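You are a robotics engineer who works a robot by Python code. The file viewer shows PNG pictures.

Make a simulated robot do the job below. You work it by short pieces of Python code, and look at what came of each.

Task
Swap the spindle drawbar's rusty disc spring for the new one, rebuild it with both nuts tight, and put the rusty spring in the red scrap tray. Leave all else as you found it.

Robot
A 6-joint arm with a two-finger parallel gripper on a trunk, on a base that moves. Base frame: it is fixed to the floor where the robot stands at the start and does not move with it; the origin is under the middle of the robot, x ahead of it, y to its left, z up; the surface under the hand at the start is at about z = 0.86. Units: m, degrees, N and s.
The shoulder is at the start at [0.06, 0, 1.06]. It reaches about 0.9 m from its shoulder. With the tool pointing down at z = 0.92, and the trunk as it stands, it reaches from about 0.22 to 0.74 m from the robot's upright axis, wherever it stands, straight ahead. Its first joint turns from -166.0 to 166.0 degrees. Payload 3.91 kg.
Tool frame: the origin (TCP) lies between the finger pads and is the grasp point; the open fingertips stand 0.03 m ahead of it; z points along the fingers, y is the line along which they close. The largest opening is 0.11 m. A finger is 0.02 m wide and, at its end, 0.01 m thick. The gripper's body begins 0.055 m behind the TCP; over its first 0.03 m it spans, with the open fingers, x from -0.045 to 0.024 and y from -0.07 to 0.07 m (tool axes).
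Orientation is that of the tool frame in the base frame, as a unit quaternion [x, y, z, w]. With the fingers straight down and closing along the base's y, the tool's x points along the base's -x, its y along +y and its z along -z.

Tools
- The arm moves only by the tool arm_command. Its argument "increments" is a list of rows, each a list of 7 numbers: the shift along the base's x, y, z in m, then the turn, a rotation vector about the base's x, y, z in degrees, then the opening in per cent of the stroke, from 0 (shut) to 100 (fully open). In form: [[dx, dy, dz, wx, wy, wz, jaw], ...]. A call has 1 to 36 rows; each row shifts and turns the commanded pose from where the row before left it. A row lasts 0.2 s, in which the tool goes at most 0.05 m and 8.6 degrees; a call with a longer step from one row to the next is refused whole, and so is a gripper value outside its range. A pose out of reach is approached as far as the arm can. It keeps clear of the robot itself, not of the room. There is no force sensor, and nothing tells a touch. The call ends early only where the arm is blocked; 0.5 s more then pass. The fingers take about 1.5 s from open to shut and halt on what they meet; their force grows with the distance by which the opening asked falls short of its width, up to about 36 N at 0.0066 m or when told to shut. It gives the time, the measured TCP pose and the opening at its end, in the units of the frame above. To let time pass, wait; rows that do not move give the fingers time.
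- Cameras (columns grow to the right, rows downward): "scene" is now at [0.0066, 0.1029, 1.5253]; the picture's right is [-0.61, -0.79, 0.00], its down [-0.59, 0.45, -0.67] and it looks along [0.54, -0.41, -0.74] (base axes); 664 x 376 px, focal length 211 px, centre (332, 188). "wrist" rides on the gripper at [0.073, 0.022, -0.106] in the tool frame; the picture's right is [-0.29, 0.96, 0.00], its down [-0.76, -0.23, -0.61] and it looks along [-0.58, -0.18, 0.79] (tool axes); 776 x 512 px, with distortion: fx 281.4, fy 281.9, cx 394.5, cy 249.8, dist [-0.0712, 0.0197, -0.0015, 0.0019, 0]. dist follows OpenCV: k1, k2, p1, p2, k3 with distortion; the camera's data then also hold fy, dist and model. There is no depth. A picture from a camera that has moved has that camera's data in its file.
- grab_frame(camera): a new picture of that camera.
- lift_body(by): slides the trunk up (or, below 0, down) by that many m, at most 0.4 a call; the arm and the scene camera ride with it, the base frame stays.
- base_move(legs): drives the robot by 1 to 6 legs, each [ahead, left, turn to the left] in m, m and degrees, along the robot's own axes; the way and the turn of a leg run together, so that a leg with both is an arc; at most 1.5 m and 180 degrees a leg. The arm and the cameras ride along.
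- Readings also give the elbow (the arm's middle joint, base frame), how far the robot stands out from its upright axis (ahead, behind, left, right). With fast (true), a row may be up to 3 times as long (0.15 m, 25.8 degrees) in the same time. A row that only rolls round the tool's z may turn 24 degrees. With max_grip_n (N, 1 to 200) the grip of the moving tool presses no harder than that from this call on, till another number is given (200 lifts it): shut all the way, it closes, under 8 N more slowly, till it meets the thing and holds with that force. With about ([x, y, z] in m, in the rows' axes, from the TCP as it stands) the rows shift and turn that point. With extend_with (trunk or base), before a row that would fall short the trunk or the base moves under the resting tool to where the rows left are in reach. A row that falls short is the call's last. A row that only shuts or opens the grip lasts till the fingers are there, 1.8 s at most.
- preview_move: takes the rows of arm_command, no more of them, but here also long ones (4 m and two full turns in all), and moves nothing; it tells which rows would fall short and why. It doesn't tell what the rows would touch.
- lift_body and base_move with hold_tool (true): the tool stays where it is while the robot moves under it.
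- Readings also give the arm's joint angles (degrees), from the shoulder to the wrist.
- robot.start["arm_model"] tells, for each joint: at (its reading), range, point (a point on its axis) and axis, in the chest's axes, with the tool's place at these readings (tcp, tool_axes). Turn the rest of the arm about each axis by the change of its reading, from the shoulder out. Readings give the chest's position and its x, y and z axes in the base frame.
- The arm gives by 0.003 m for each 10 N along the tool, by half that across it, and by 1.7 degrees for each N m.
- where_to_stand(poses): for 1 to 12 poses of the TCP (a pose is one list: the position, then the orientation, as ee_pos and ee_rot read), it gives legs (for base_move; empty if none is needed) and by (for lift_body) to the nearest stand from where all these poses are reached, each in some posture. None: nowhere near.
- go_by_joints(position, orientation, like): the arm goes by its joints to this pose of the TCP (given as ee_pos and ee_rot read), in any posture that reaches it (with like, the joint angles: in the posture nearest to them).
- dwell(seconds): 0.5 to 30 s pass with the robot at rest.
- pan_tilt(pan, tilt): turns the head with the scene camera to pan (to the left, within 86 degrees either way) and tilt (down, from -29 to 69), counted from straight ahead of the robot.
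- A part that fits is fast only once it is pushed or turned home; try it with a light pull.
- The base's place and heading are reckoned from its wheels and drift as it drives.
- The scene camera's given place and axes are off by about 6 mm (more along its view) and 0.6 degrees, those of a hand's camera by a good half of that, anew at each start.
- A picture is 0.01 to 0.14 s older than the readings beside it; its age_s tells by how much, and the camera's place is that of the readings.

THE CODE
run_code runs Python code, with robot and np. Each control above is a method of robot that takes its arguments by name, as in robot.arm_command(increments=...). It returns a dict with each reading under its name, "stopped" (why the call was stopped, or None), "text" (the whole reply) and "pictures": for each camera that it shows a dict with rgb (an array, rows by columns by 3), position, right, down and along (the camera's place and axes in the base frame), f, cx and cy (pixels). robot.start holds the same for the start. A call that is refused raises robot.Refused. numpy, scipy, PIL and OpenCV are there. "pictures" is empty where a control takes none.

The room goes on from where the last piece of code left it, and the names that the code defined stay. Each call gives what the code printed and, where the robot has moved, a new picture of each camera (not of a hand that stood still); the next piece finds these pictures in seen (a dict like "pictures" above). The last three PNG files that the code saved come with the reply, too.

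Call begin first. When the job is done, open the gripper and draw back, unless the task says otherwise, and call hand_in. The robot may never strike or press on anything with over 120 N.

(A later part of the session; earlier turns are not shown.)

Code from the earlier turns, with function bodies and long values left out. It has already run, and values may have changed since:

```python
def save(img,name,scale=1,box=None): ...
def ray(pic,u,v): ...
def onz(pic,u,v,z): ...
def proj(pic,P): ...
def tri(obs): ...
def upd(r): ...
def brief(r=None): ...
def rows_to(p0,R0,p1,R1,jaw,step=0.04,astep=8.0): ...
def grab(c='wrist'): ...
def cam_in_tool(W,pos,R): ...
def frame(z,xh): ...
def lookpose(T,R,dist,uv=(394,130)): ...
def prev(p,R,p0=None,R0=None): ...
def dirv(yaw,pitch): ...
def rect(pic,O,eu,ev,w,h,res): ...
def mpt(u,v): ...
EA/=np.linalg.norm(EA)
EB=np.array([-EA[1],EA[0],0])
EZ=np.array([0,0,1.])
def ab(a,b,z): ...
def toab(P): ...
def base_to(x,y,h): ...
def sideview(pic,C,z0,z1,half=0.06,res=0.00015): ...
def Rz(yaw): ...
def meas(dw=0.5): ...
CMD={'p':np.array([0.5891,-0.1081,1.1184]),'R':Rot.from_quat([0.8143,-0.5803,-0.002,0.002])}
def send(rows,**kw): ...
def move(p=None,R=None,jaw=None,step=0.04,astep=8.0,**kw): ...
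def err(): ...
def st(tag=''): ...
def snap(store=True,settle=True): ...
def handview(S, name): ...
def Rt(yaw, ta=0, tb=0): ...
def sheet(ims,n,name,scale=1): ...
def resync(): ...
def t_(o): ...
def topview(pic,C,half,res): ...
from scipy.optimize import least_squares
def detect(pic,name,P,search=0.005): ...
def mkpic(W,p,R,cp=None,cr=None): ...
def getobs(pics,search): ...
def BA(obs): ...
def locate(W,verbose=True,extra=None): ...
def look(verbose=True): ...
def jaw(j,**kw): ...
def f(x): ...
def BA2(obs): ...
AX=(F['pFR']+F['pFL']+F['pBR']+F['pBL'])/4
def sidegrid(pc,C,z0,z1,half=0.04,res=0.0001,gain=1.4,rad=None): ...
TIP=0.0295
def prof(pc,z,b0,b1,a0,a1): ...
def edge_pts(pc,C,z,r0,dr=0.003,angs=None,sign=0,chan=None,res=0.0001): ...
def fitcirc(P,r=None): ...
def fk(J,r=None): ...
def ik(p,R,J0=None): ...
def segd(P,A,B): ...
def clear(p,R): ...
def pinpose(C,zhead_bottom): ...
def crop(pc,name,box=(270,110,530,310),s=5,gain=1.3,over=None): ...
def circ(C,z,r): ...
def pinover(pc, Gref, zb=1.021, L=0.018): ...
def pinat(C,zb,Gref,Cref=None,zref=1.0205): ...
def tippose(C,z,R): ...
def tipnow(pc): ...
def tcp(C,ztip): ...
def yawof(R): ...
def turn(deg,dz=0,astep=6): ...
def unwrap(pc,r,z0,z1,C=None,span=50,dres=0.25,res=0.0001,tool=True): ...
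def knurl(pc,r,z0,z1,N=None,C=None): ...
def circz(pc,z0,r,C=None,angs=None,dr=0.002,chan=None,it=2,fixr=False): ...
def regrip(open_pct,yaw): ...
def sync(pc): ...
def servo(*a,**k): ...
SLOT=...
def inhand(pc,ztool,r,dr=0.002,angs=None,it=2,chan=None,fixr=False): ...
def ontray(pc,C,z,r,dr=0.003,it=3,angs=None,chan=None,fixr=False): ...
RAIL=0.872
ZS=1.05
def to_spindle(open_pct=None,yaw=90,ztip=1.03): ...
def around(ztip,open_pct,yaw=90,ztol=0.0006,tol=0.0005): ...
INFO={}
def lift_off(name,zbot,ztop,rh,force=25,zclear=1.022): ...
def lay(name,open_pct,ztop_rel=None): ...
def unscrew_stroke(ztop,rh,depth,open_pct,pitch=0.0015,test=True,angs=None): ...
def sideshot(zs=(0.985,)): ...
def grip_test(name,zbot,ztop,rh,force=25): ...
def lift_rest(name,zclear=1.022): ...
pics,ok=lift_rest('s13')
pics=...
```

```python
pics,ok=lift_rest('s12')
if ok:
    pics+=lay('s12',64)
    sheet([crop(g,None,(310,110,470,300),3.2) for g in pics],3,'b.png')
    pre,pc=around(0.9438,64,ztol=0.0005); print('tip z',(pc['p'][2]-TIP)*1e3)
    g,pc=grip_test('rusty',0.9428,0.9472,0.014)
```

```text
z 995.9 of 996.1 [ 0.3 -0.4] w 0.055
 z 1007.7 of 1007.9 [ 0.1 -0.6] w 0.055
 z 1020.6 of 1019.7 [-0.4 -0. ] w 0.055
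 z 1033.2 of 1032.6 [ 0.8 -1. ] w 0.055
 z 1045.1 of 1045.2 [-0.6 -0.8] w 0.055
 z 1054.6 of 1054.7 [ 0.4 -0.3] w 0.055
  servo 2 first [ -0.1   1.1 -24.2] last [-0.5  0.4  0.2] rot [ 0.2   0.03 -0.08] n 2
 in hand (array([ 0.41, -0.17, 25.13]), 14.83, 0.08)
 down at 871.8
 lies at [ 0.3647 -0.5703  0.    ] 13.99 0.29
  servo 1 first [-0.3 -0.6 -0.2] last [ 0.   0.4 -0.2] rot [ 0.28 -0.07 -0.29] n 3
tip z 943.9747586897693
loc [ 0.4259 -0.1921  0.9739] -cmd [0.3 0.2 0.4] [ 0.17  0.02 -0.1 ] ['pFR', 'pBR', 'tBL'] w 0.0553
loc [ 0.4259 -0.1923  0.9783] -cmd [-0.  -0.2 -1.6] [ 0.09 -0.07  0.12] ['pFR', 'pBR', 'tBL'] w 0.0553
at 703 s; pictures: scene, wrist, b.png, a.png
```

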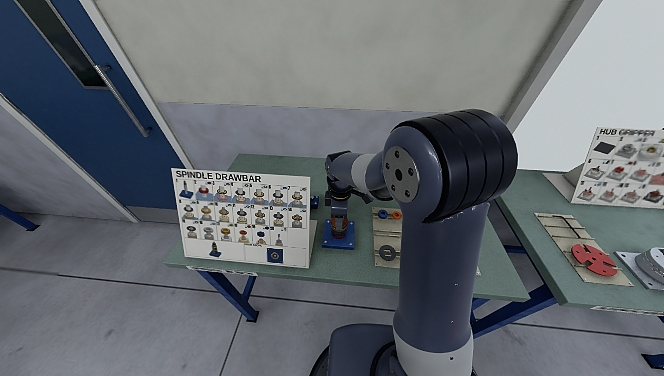

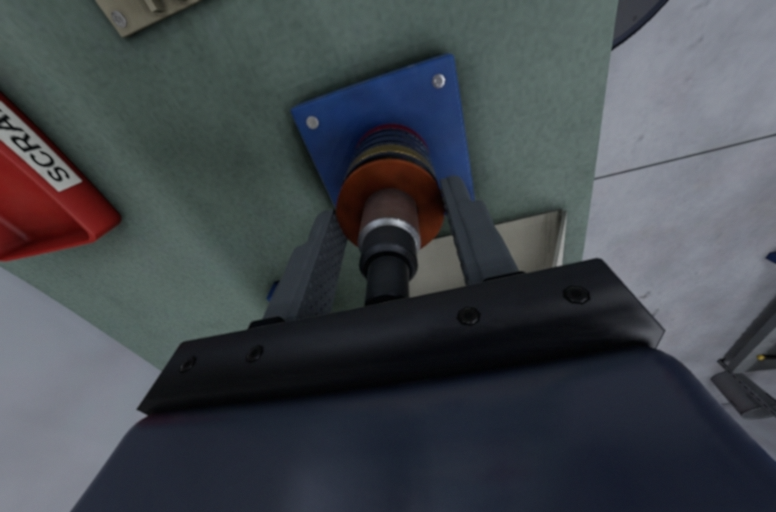

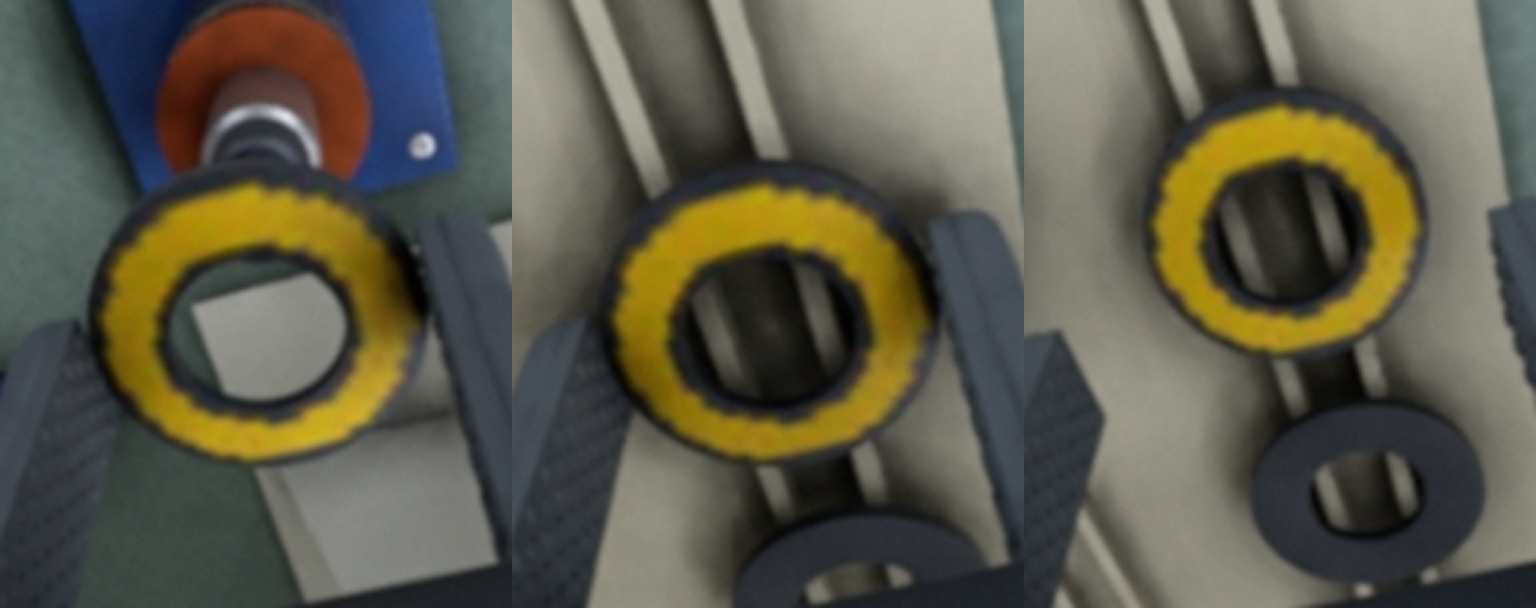

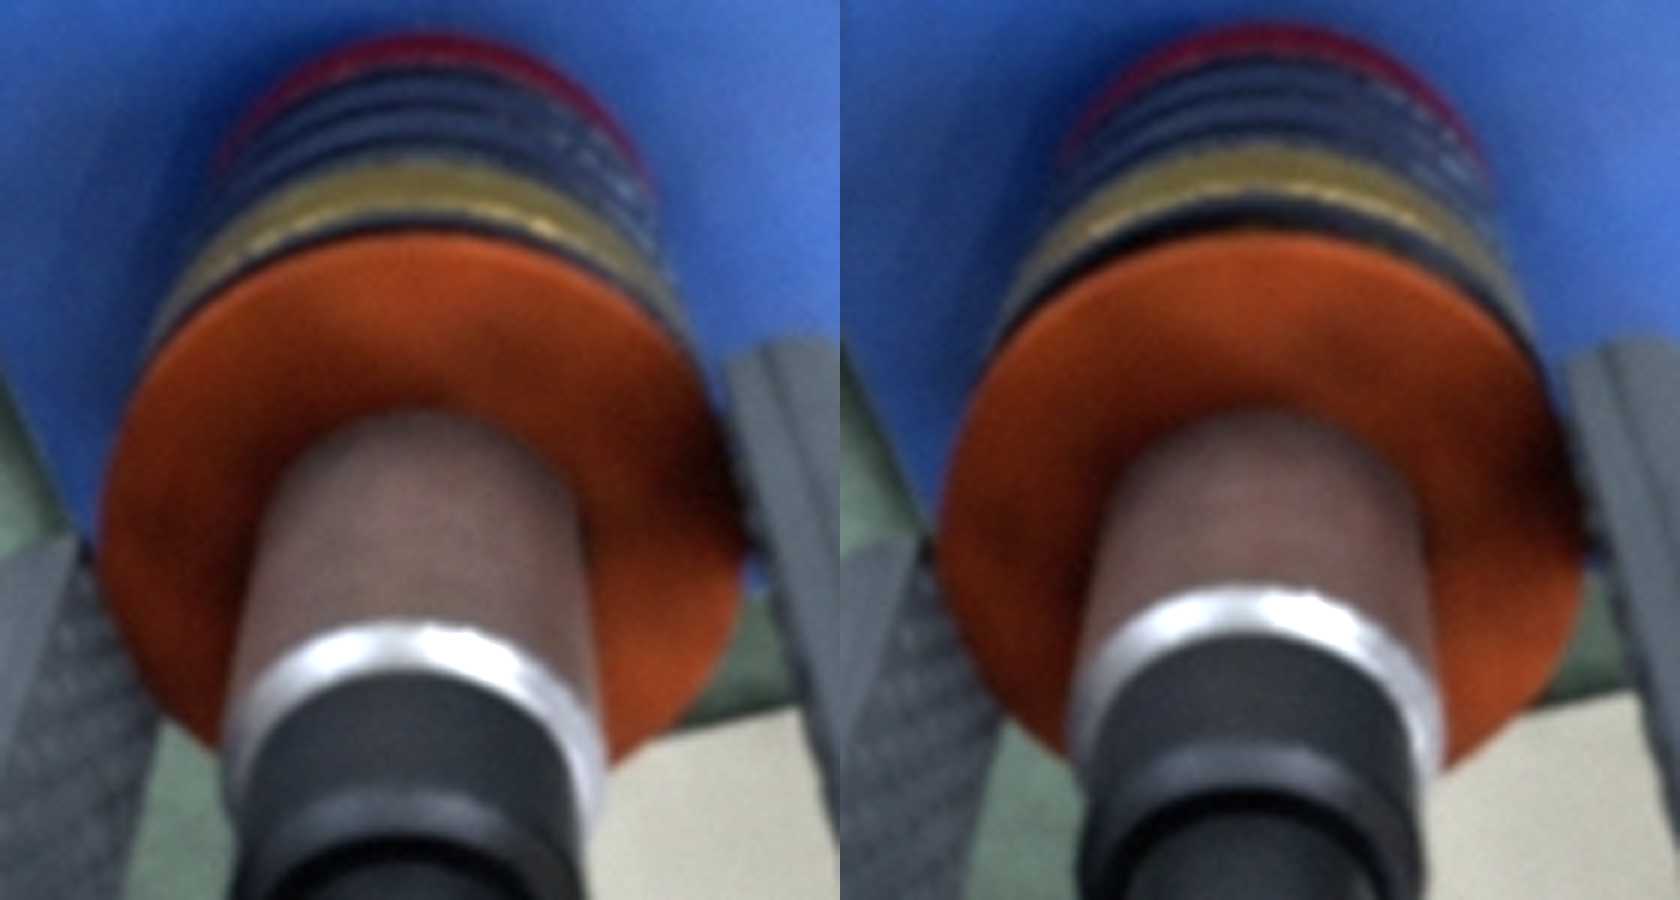

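```python
SLOT['rusty']=ab(0.4454,-0.395,0)
pics,ok=lift_rest('rusty')
if ok:
    pics+=lay('rusty',64)
    move(tcp(SLOT['new'],0.92)); pc=look(); sync(pc); pics.append(pc)
    print([ (toab(c),r,e) for c,r,e in [ontray(pc,SLOT['new'],RAIL+0.0052,0.028,fixr=False)]])
    sheet([crop(g,None,(310,100,470,290),3.2) for g in pics],2,'b.png')
```

```text
z 990.0 of 990.3 [ 0.1 -0.1] w 0.0553
 z 1002.2 of 1002.0 [0.1 0.1] w 0.0553
 z 1015.1 of 1014.2 [-0.5 -0.8] w 0.0553
 z 1026.8 of 1027.1 [0.3 0.7] w 0.0553
 z 1039.2 of 1038.8 [-0.8  0. ] w 0.0553
 z 1050.8 of 1051.2 [ 0.7 -0.3] w 0.0553
 z 1055.2 of 1055.1 [ 0.7 -0.6] w 0.0553
  servo 2 first [ -0.1   0.  -24.7] last [ 0.9 -0.1  0.3] rot [-0.11 -0.12  0.09] n 1
 in hand (array([ 0.03,  0.21, 26.71]), 14.11, 0.11)
 down at 871.7
 lies at [ 0.4449 -0.3952  0.    ] 14.02 0.16
loc [ 0.4463 -0.6048  0.9499] -cmd [-0.4 -2.1  0.4] [ 0.18 -0.09 -0.29] ['tFR', 'tBR'] w 0.0703
[(array([ 0.4473, -0.6039,  0.    ]), 28.08, 0.17)]
at 730 s; pictures: scene, wrist, b.png
```

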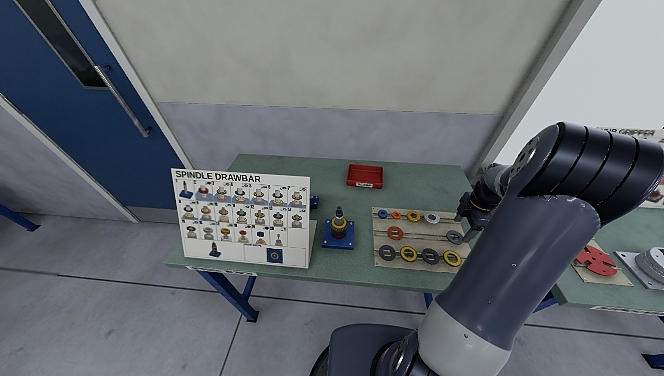

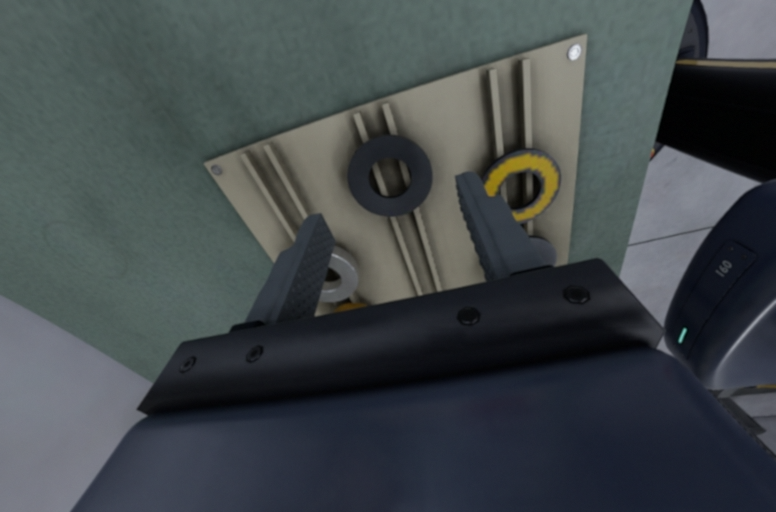

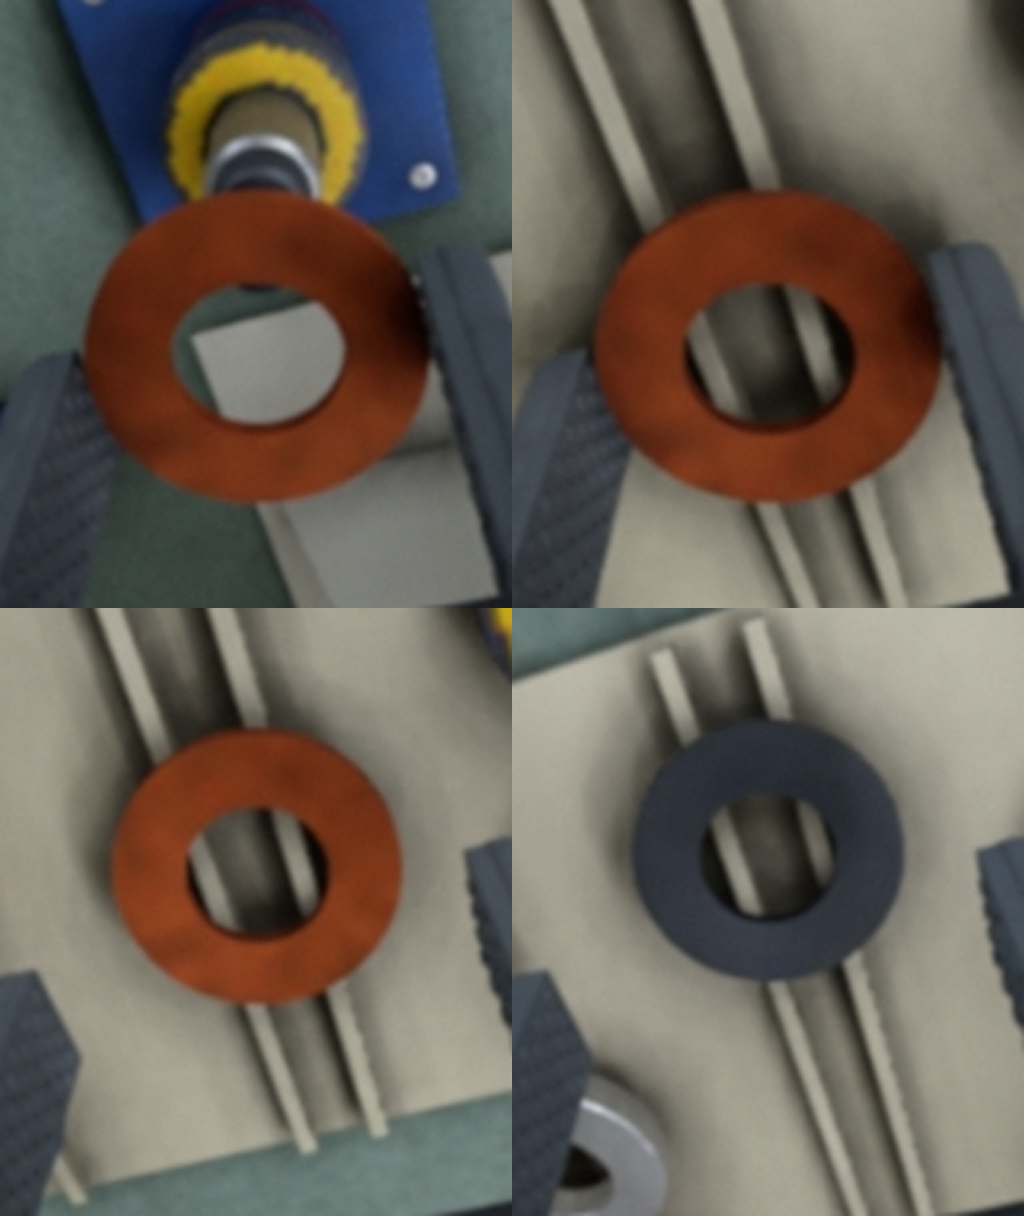

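```python
# geometry of parts, heights above the part's lowest point: outer (bot, top, R), hole (bot, top, r)
CUP=dict(o=(0.0013,0.00565,0.028),h=(0.0,0.00435,0.014),H=0.00565)
CAP=dict(o=(0.0,0.00435,0.028),h=(0.0013,0.00565,0.014),H=0.00565)
GEO={'new':CUP,'s13':CUP,'s15':CUP,'rusty':CUP,'s12':CAP,'s14':CAP,
 'cap':dict(o=(0.0003,0.0117,0.0283),h=(0,0.012,0.014),H=0.012),
 'brass':dict(o=(0.0002,0.0138,0.024),h=(0,0.014,0.012),H=0.014),
 'orange':dict(o=(0.0003,0.0077,0.017),h=(0,0.008,0.0081),H=0.008),
 'blue':dict(o=(0.0002,0.0138,0.018),h=(0,0.014,0.0081),H=0.014)}
def fit_ring(pc,C,zb,G,dr=0.003,span=48,show=None):
    C=np.array([C[0],C[1],0.0])
    for it in range(3):
        d=C-pc['position']; a0=np.degrees(np.arctan2(d@EB,d@EA))
        ax=yawof(pc['R'])   # direction of tool -x
        far=ax+np.arange(-span,span+1,3); near=far+180
        _,P1,_=edge_pts(pc,C,zb+G['o'][1],G['o'][2],dr,far)
        _,P2,_=edge_pts(pc,C,zb+G['o'][0],G['o'][2],dr,near)
        A=np.array([toab(q)[:2] for q in np.vstack([P1,P2])]); c0=toab(C)[:2]
        s=least_squares(lambda x:np.r_[(np.linalg.norm(A-x[:2],axis=1)-x[2])*1e3,(x[2]-G['o'][2])*300],[c0[0],c0[1],G['o'][2]],loss='cauchy',f_scale=0.2)
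        C=ab(s.x[0],s.x[1],0); dr=max(0.0012,dr*0.55)
    return C,round(float(s.x[2]*1e3),2),round(float(np.median(np.abs(s.fun))),2)
def ringover(C,zb,G): return [(circ(C,zb+G['o'][1],G['o'][2]),(255,0,0)),(circ(C,zb+G['h'][1],G['h'][2]),(0,255,0))]
def held(pc,name):
    I=INFO[name]; zb=pc['p'][2]-I['zb']; C0=pc['p']+pc['R'].apply([I.get('x',0),I.get('y',0),I['zb']])
    C,r_,res=fit_ring(pc,C0,zb,GEO[name],dr=0.002)
    t=pc['R'].inv().apply(np.r_[C[:2],zb]-pc['p'])
    return t,r_,res,C,zb
def pick_tray(name,tipoff,open_pct,force=25):
    G=GEO[name]; R=Rz(90); C=SLOT[name]
    if np.linalg.norm((CMD['p']-C)[:2])>0.02:
        if CMD['p'][2]<ZS+TIP-0.002 and toab(CMD['p'])[1]>-0.3: move(np.r_[CMD['p'][:2],ZS+TIP])
        move(np.r_[C[:2],max(CMD['p'][2],0.96)],R,jaw=open_pct)
    move(tcp(C,RAIL+G['H']+0.012),R,jaw=open_pct,step=0.03)
    pc=look(False); sync(pc); C,r_,res=fit_ring(pc,C,RAIL,G,dr=0.004); print(' seen at',toab(C),r_,res); pre=pc
    assert res<0.35 and np.linalg.norm(C-SLOT[name])<0.004
    move(tcp(C,RAIL+tipoff),R,step=0.005)
    zs=[]
    for i in range(6):
        pc=look(False); sync(pc); C,r_,res=fit_ring(pc,C,RAIL,G,dr=0.002)
        e=tcp(C,RAIL+tipoff)-pc['p']; e[:2]-=pc['R'].apply([0,0,TIP])[:2]
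        wd=np.degrees((R*pc['R'].inv()).magnitude())
        if (np.linalg.norm(e[:2])<0.0007 and abs(e[2])<0.0007 and wd<0.45) or i==5: break
        move(pc['p']+0.8*e,R if wd>=0.45 else None)
    print(' err',np.round(toab(e)*1e3,1),i,r_,res)
    z1=pc['p'][2]
    jaw(0,max_grip_n=force); g=look(False); sync(g)
    INFO[name]=dict(zb=(g['p'][2]+z1)/2-RAIL,g=g)
    t,r_,res,_,_=held(g,name); print(' gripped w',g['w'],'in tool',np.round(t*1e3,2),r_,res)
    move(CMD['p']+EZ*0.01,step=0.004); move(CMD['p']+EZ*0.03,step=0.015); h=look(False); sync(h)
    t,r_,res,C,zb=held(h,name); print(' lifted w',h['w'],'in tool',np.round(t*1e3,2),r_,res)
    INFO[name].update(x=t[0],y=t[1])
    return [crop(pre,None,(310,110,470,300),3.2),crop(g,None,(310,110,470,300),3.2),crop(h,None,(310,110,470,300),3.2,over=ringover(C,zb,G))]
SLOT['new']=ab(0.447,-0.6033,0)
ims=pick_tray('new',0.0005,64); sheet(ims,3,'a.png')
```

```text
seen at [ 0.4472 -0.6039  0.    ] 27.77 0.11
 err [-0.1  0.2  0.5] 0 27.75 0.08
 gripped w 0.0549 in tool [-0.49  0.21 29.51] 27.77 0.07
 lifted w 0.0549 in tool [-0.49  0.24 29.51] 27.67 0.07
at 737 s; pictures: scene, wrist, a.png
```

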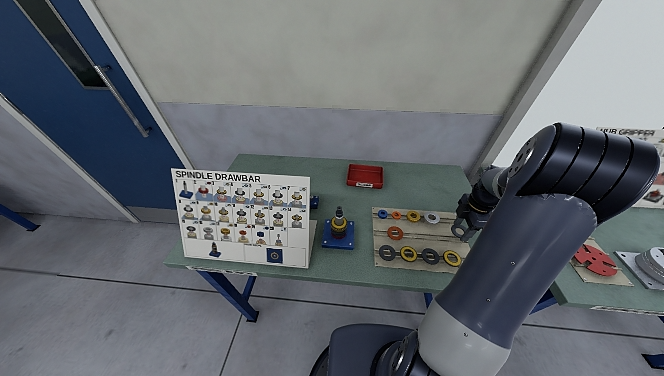

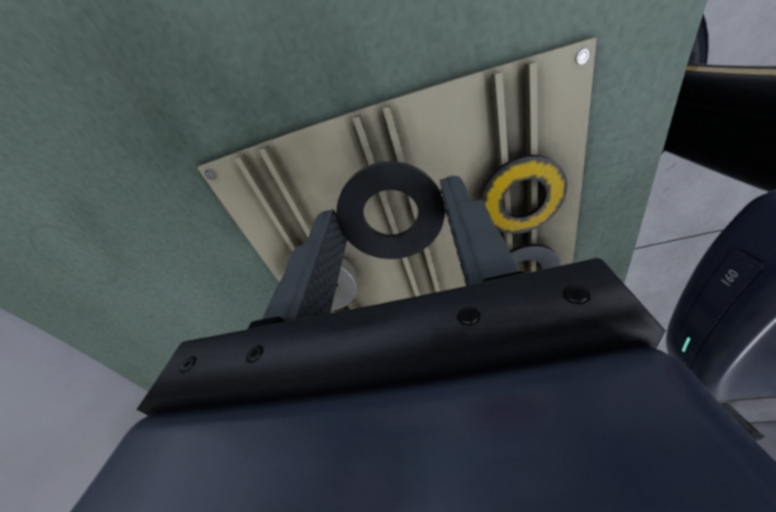

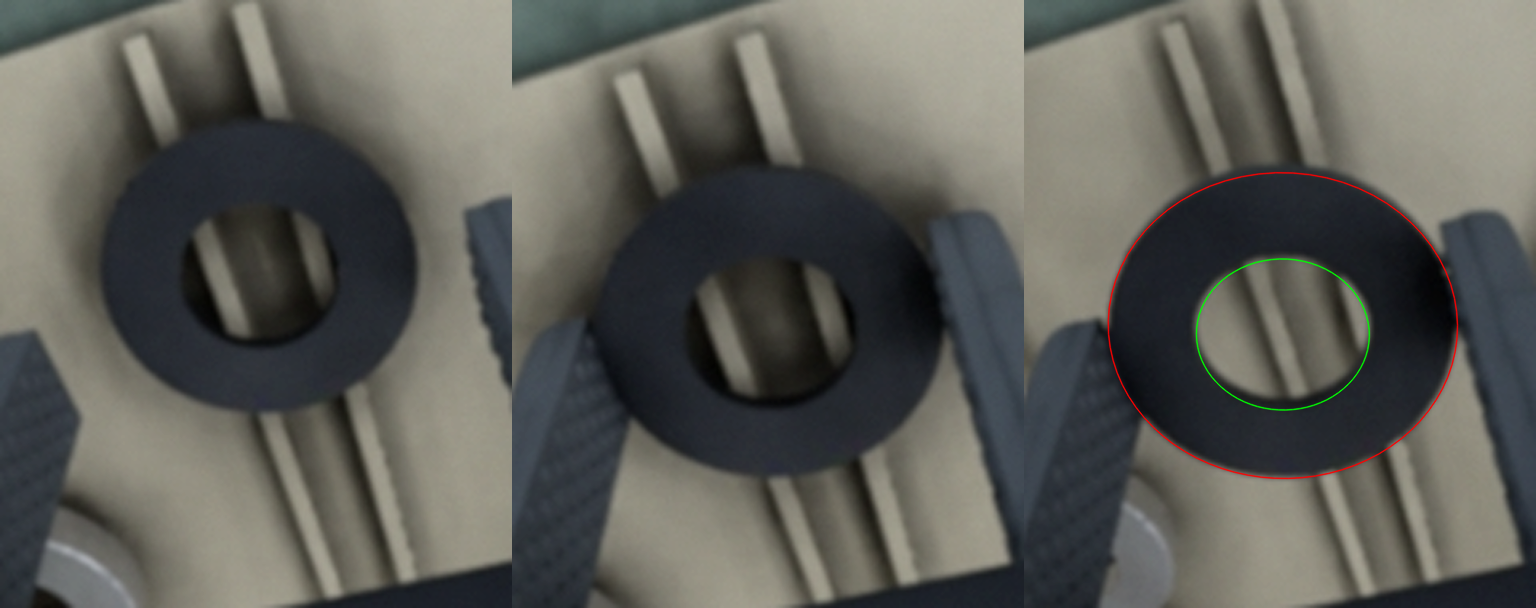

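```python
def ptool(name): I=INFO[name]; return np.array([I['x'],I['y'],I['zb']])
def partpose(name,z,R): return AX+EZ*z-R.apply(ptool(name))
def partnow(name,pc): return pc['p']+pc['R'].apply(ptool(name))
def over_spindle(name,yaw=90,z=1.021):
    R=Rz(yaw)
    move(np.r_[CMD['p'][:2],ZS+TIP+0.005]); move(partpose(name,ZS+0.005,Rz(90)),Rz(90))
    if yaw!=90: move(partpose(name,ZS+0.005,R),R)
    pc=look(False); sync(pc); move(partpose(name,z+0.004,R),R,step=0.015)
    pc=look(False); sync(pc); move(partpose(name,z,R),R,step=0.004)
    return R
def slide(name,R,zs,tol=0.0004,verbose=True,short=0.002):
    """lower the held part through the heights zs, correcting sideways on the way"""
    pc=look(False)
    for z in zs:
        sync(pc); P=partnow(name,pc); e=AX-P; e[2]=0
        d=(0.8*e if np.linalg.norm(e)>tol*0.6 else 0*e)+EZ*(z-P[2])
        move(pc['p']+d,step=0.003); pc=look(False); P=partnow(name,pc)
        if verbose: print('  to %.1f: z %.1f off'%(z*1e3,P[2]*1e3),np.round(toab(P-AX)[:2]*1e3,1),'w',pc['w'])
        if P[2]>z+short: print('  SHORT'); sync(pc); return pc,False
    sync(pc); return pc,True
def align(name,R,z,tol=0.00035,n=6):
    return servo(partpose(name,z,R),R,n=n,tol=tol,ztol=0.0012,pt=ptool(name))
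R=over_spindle('new'); a=align('new',R,1.020)
t,r_,res,C,zb=held(a,'new'); print(np.round(t*1e3,2),r_,res)
b,ok=slide('new',R,[1.008,0.999,0.991,0.985])
b=align('new',R,0.984)
sheet([crop(g,None,(320,130,460,300),5,gain=2,over=ringover(partnow('new',g),partnow('new',g)[2],CUP)) for g in (a,b)],2,'a.png')
```

```text
servo 6 first [ 0.7 -0.3 -1.3] last [ 0.7 -0.4 -0.8] rot [-0.04 -0.2   0.08] n 4
[-0.62  0.17 29.52] 27.76 0.08
  to 1008.0: z 1007.7 off [-0.3 -0.6] w 0.0549
  to 999.0: z 998.8 off [-0.6 -0.3] w 0.0549
  to 991.0: z 991.1 off [-0.5  0.2] w 0.0549
  to 985.0: z 984.1 off [0.3 0.3] w 0.0549
  servo 1 first [-0.3 -0.3 -0. ] last [-0.  -0.1 -0.4] rot [-0.03 -0.12  0.11] n 3
at 758 s; pictures: scene, wrist, a.png
```

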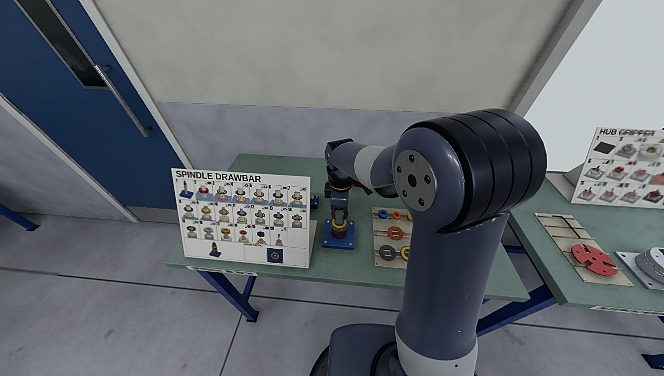

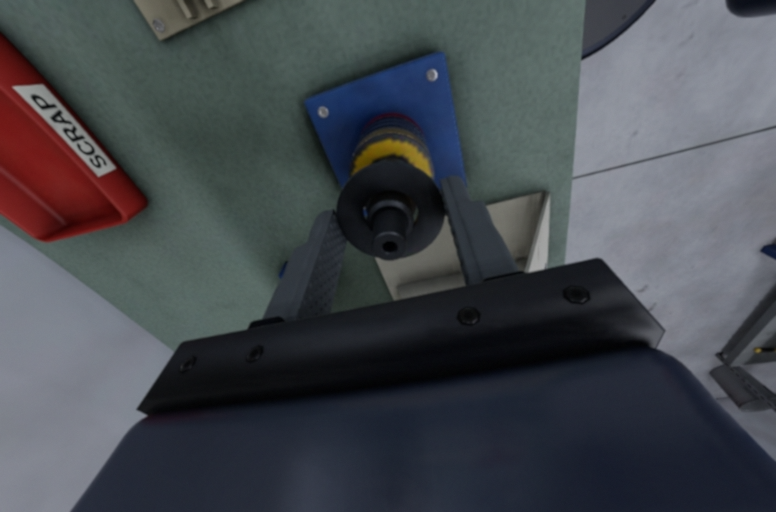

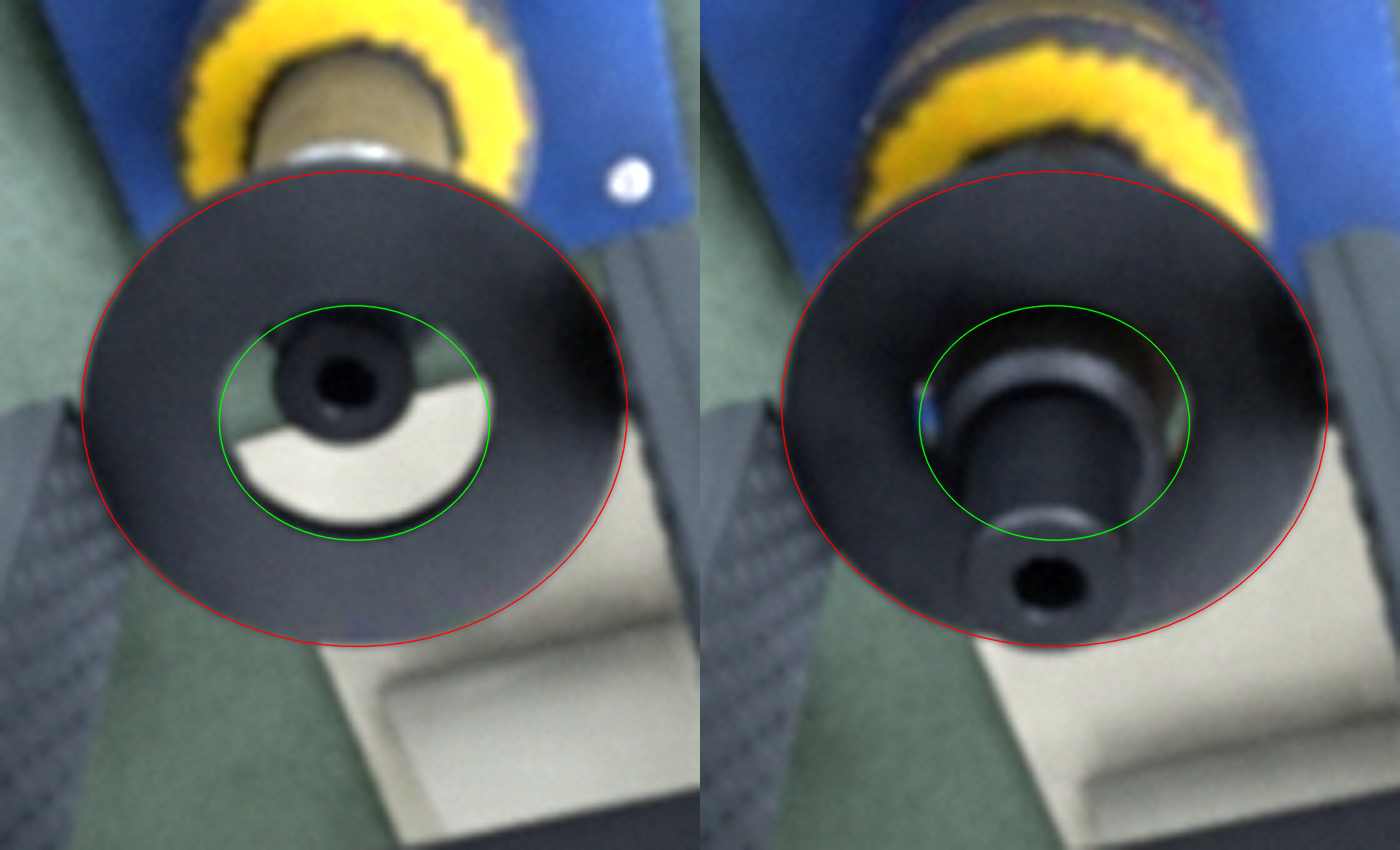

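```python
b,ok=slide('new',R,[0.980,0.976,0.970,0.963,0.956,0.950,0.946,0.9432])
sheet([crop(g,None,(320,130,460,300),5,gain=2,over=ringover(partnow('new',g),partnow('new',g)[2],CUP)) for g in (b,)],1,'a.png')
```

```text
to 980.0: z 980.2 off [ 0.5 -0.3] w 0.0549
  to 976.0: z 975.5 off [ 0.  -0.3] w 0.0549
  to 970.0: z 970.0 off [-0.1  0. ] w 0.0549
  to 963.0: z 963.3 off [0.1 0.2] w 0.0549
  to 956.0: z 955.8 off [-0.   0.1] w 0.0549
  to 950.0: z 950.1 off [-0.  -0.1] w 0.0549
  to 946.0: z 945.9 off [ 0. -0.] w 0.0549
  to 943.2: z 942.9 off [-0. -0.] w 0.0549
at 768 s; pictures: scene, wrist, a.png
```

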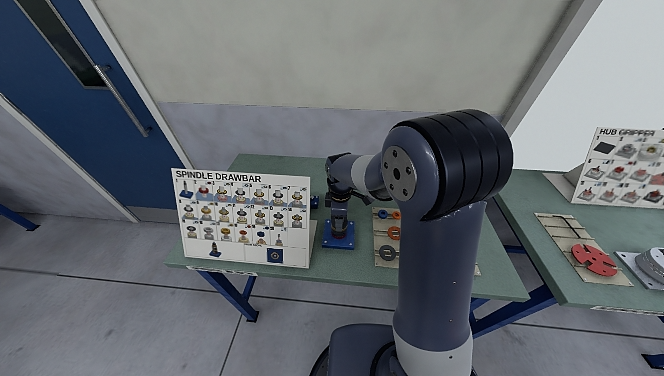

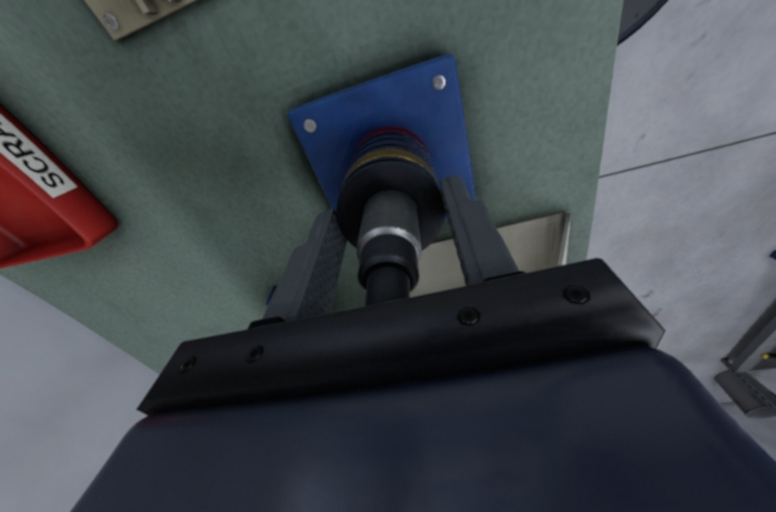

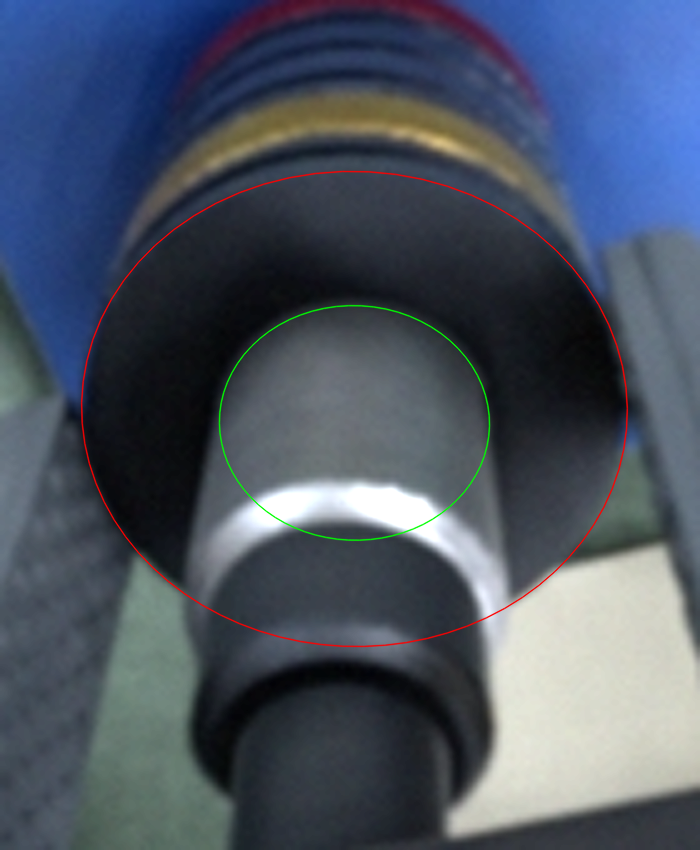

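```python
def release(open_pct):
    jaw(open_pct); a=look(False); sync(a); move(tcp(AX,1.0 if CMD['p'][2]<1.02 else CMD['p'][2]-TIP+0.01),step=0.015); b=look(False); sync(b); move(tcp(AX,ZS+0.005),step=0.025); return b
def put_spring(name,seat,tipoff,force=25):
    ims=pick_tray(name,tipoff,64,force)
    R=over_spindle(name); a=align(name,R,1.020,tol=0.0008,n=3)
    t,r_,res,C,zb=held(a,name); print(' over shaft: in tool',np.round(t*1e3,2),r_,res)
    b,ok=slide(name,R,[1.008,0.999,0.991,0.985],verbose=False)
    if not ok: return ims,b,False
    b=align(name,R,0.984)
    zs=[0.980,0.976]+[z for z in (0.970,0.963,0.956,0.950) if z>seat+0.005]; zs=[z for z in zs if z>seat+0.0035]+[seat+0.003,seat+0.0004]
    b,ok=slide(name,R,zs)
    ims.append(crop(b,None,(310,110,470,300),3.2,gain=1.8,over=ringover(partnow(name,b),partnow(name,b)[2],GEO[name])))
    return ims,b,ok
g=release(64); im0=crop(g,None,(310,90,470,280),3.2,gain=1.8)
ims,b,ok=put_spring('s12',0.9485,0.0010)
sheet([im0]+ims,3,'a.png'); print(ok)
```

```text
seen at [ 0.3647 -0.5705  0.    ] 27.72 0.11
 err [0.2 0.2 0.4] 2 27.66 0.14
 gripped w 0.0552 in tool [-0.34  0.48 30.15] 27.6 0.11
 lifted w 0.0552 in tool [-0.33  0.49 30.15] 27.52 0.08
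  servo 0 first [0.3 0.3 0.1] last [0.3 0.3 0.1] rot [ 0.07 -0.03  0.11] n 4
 over shaft: in tool [-0.31  0.53 30.15] 27.53 0.12
  servo 6 first [ 0.3  0.7 -1.3] last [-0.5 -0.4  0.4] rot [0.06 0.01 0.07] n 3
  to 980.0: z 980.5 off [-0.2  0.9] w 0.0552
code7:10: RuntimeWarning: overflow encountered in cast
  q=proj(pic,P).reshape(uu.shape+(2,)).astype(np.float32)
  to 976.0: z 976.1 off [-0.1 -0.7] w 0.0552
  to 970.0: z 969.7 off [ 0.3 -0.3] w 0.0552
  to 963.0: z 963.2 off [-0.  -0.2] w 0.0552
  to 956.0: z 956.1 off [ 0.  -0.2] w 0.0552
  to 951.5: z 951.7 off [ 0.2 -0.1] w 0.0552
  to 948.9: z 949.1 off [ 0.  -0.3] w 0.0552
True
at 815 s; pictures: scene, wrist, a.png
```

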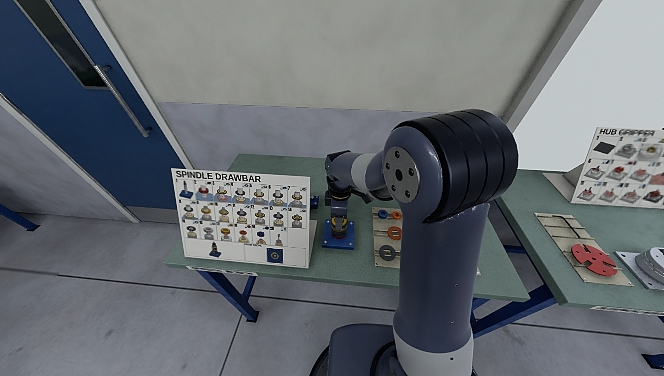

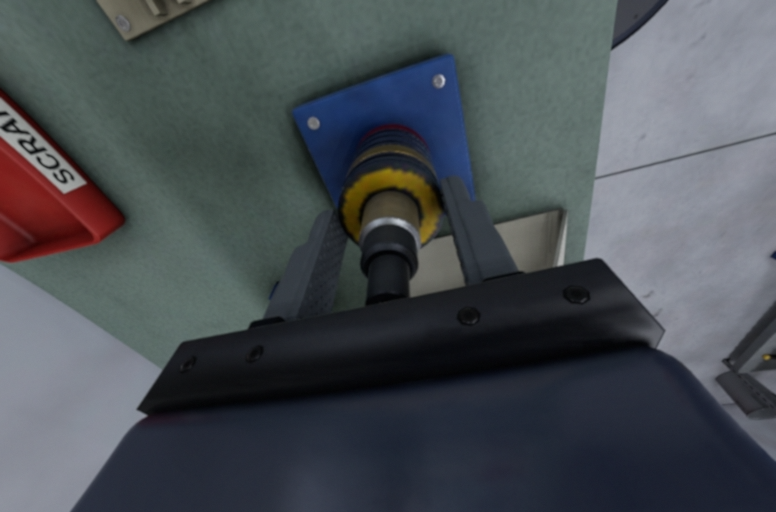

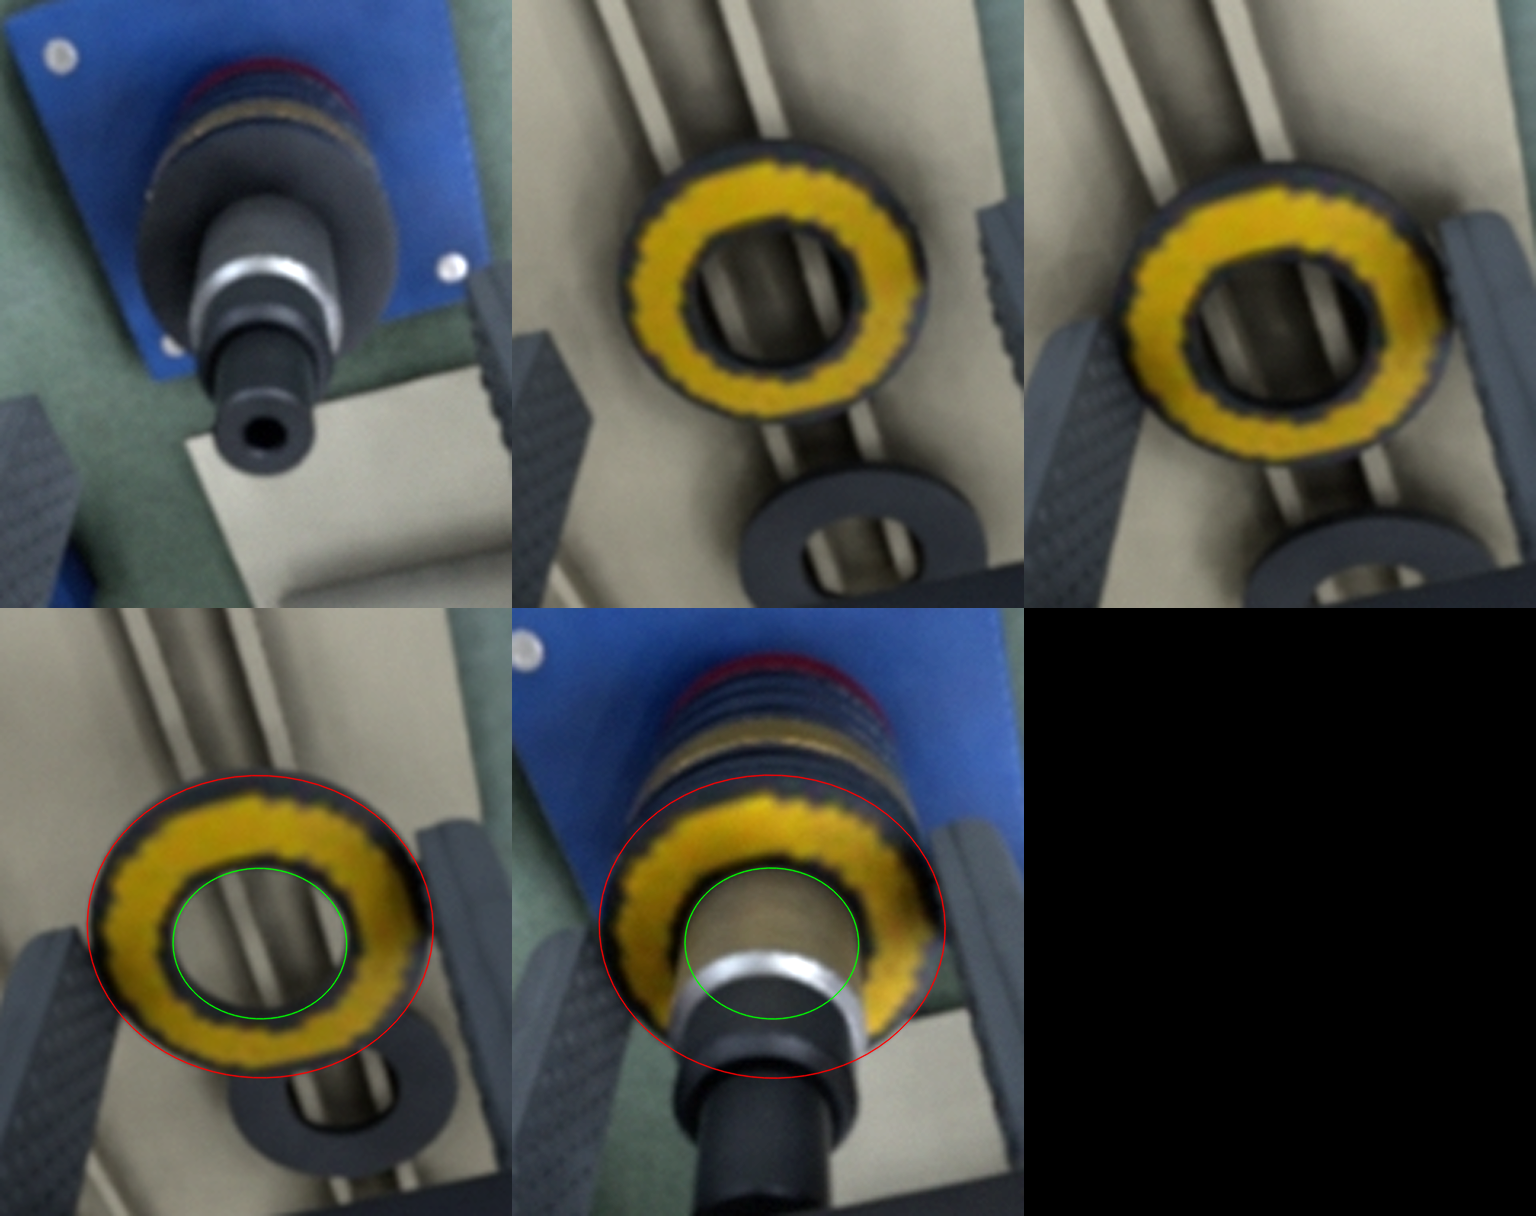

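```python
import warnings; warnings.filterwarnings('ignore')
g=release(64); im0=crop(g,None,(310,90,470,280),3.2,gain=1.8)
ims,b,ok=put_spring('s13',0.9541,0.0007)
sheet([im0]+ims[1:],2,'a.png'); print(ok)
```

```text
seen at [ 0.3656 -0.4989  0.    ] 28.0 0.11
 err [-0.4 -0.5 -0.5] 3 27.92 0.11
 gripped w 0.0551 in tool [-0.25  0.13 30.97] 27.88 0.11
 lifted w 0.0551 in tool [-0.24  0.2  30.97] 27.73 0.07
  servo 0 first [-0.2 -0.2 -0.8] last [-0.2 -0.2 -0.8] rot [ 0.23 -0.2   0.06] n 4
 over shaft: in tool [-0.33  0.13 30.97] 27.71 0.09
  servo 1 first [ 0.2 -0.3 -1.4] last [-0.1 -0.2  0.8] rot [ 0.38 -0.15  0.04] n 3
  to 980.0: z 980.5 off [-0.1 -0.4] w 0.0551
  to 976.0: z 976.5 off [0.4 0.1] w 0.0551
  to 970.0: z 970.6 off [ 0.3 -0.1] w 0.0551
  to 963.0: z 963.2 off [ 0.  -0.1] w 0.0551
  to 957.1: z 956.3 off [ 0.1 -0.1] w 0.0551
  to 954.5: z 954.7 off [-0.  -0.2] w 0.0551
True
at 856 s; pictures: scene, wrist, a.png
```

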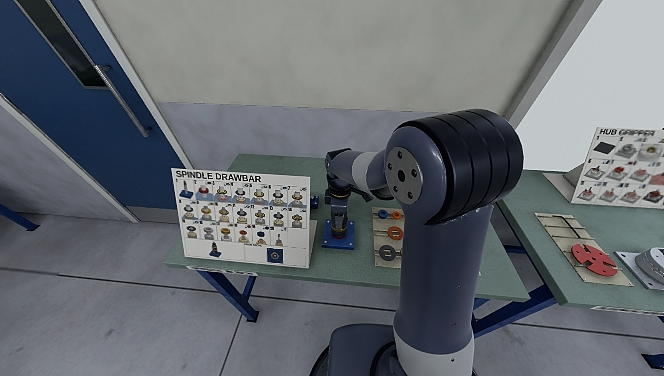

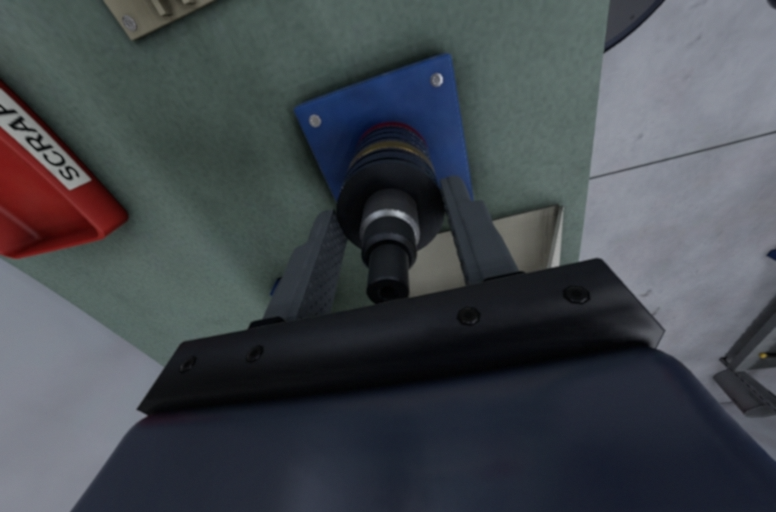

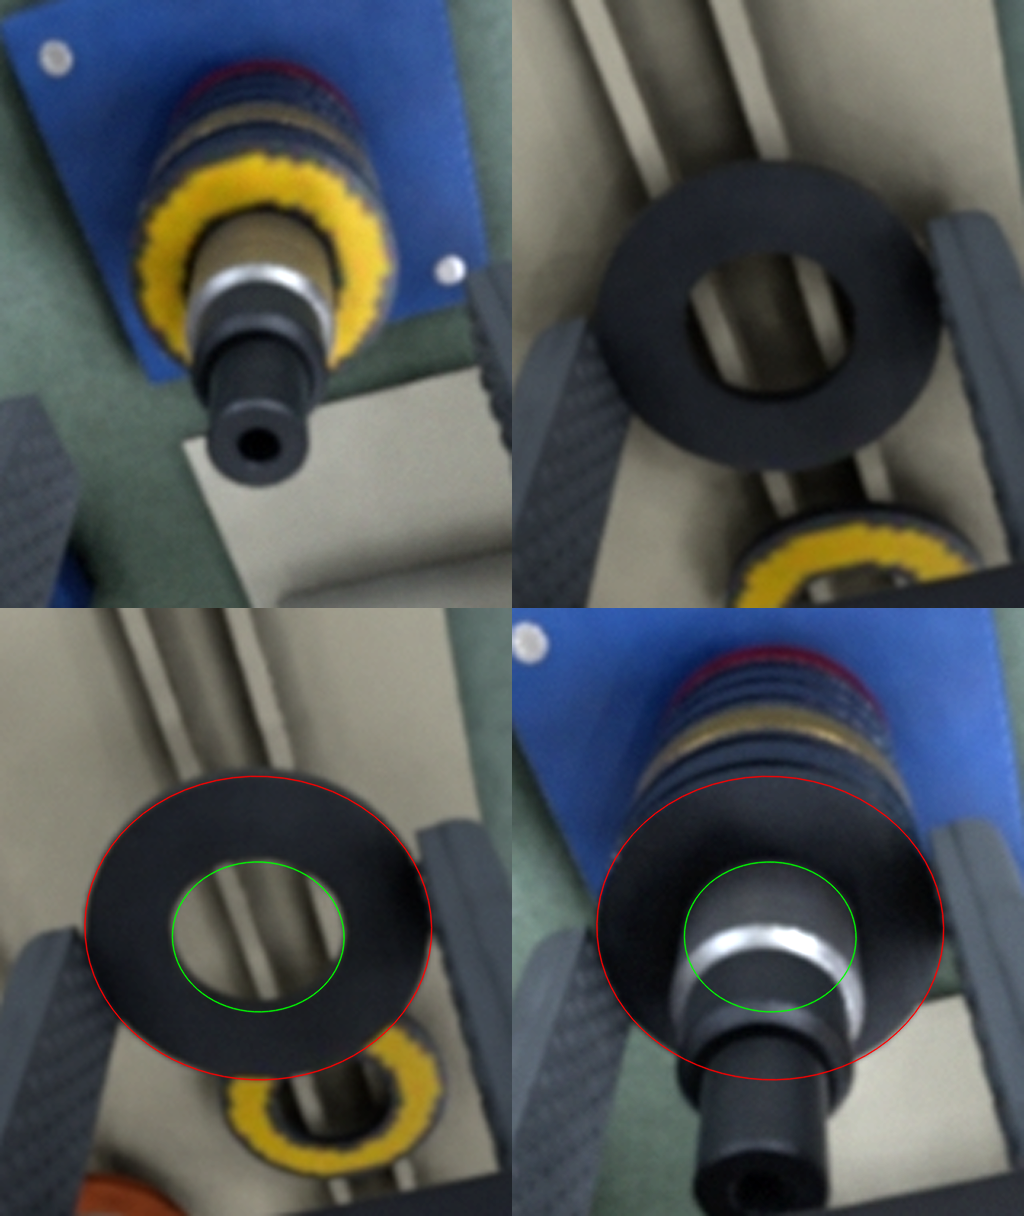

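```python
g=release(64); im0=crop(g,None,(310,90,470,280),3.2,gain=1.8)
ims,b,ok=put_spring('s14',0.9597,0.0010)
sheet([im0]+ims[1:],2,'a.png'); print(ok)
```

```text
seen at [ 0.3673 -0.4315  0.    ] 27.38 0.11
 err [ 0.3 -0.   0.2] 3 28.21 0.22
 gripped w 0.0552 in tool [ 0.1  -0.26 29.97] 28.14 0.29
 lifted w 0.0552 in tool [-0.98 -0.23 29.97] 27.43 0.14
  servo 0 first [-0.1 -0.5 -0.5] last [-0.1 -0.5 -0.5] rot [0.05 0.08 0.17] n 4
 over shaft: in tool [-1.21 -0.04 29.97] 27.39 0.1
  servo 6 first [-0.5 -0.6 -0.6] last [ 0.4 -0.1 -0.3] rot [0.11 0.04 0.18] n 3
  to 980.0: z 979.6 off [-0.6 -0.5] w 0.0552
  to 976.0: z 976.9 off [0.5 0.1] w 0.0552
  to 970.0: z 972.7 off [ 0.7 -1.1] w 0.0552
  SHORT
False
at 897 s; pictures: scene, wrist, a.png
```

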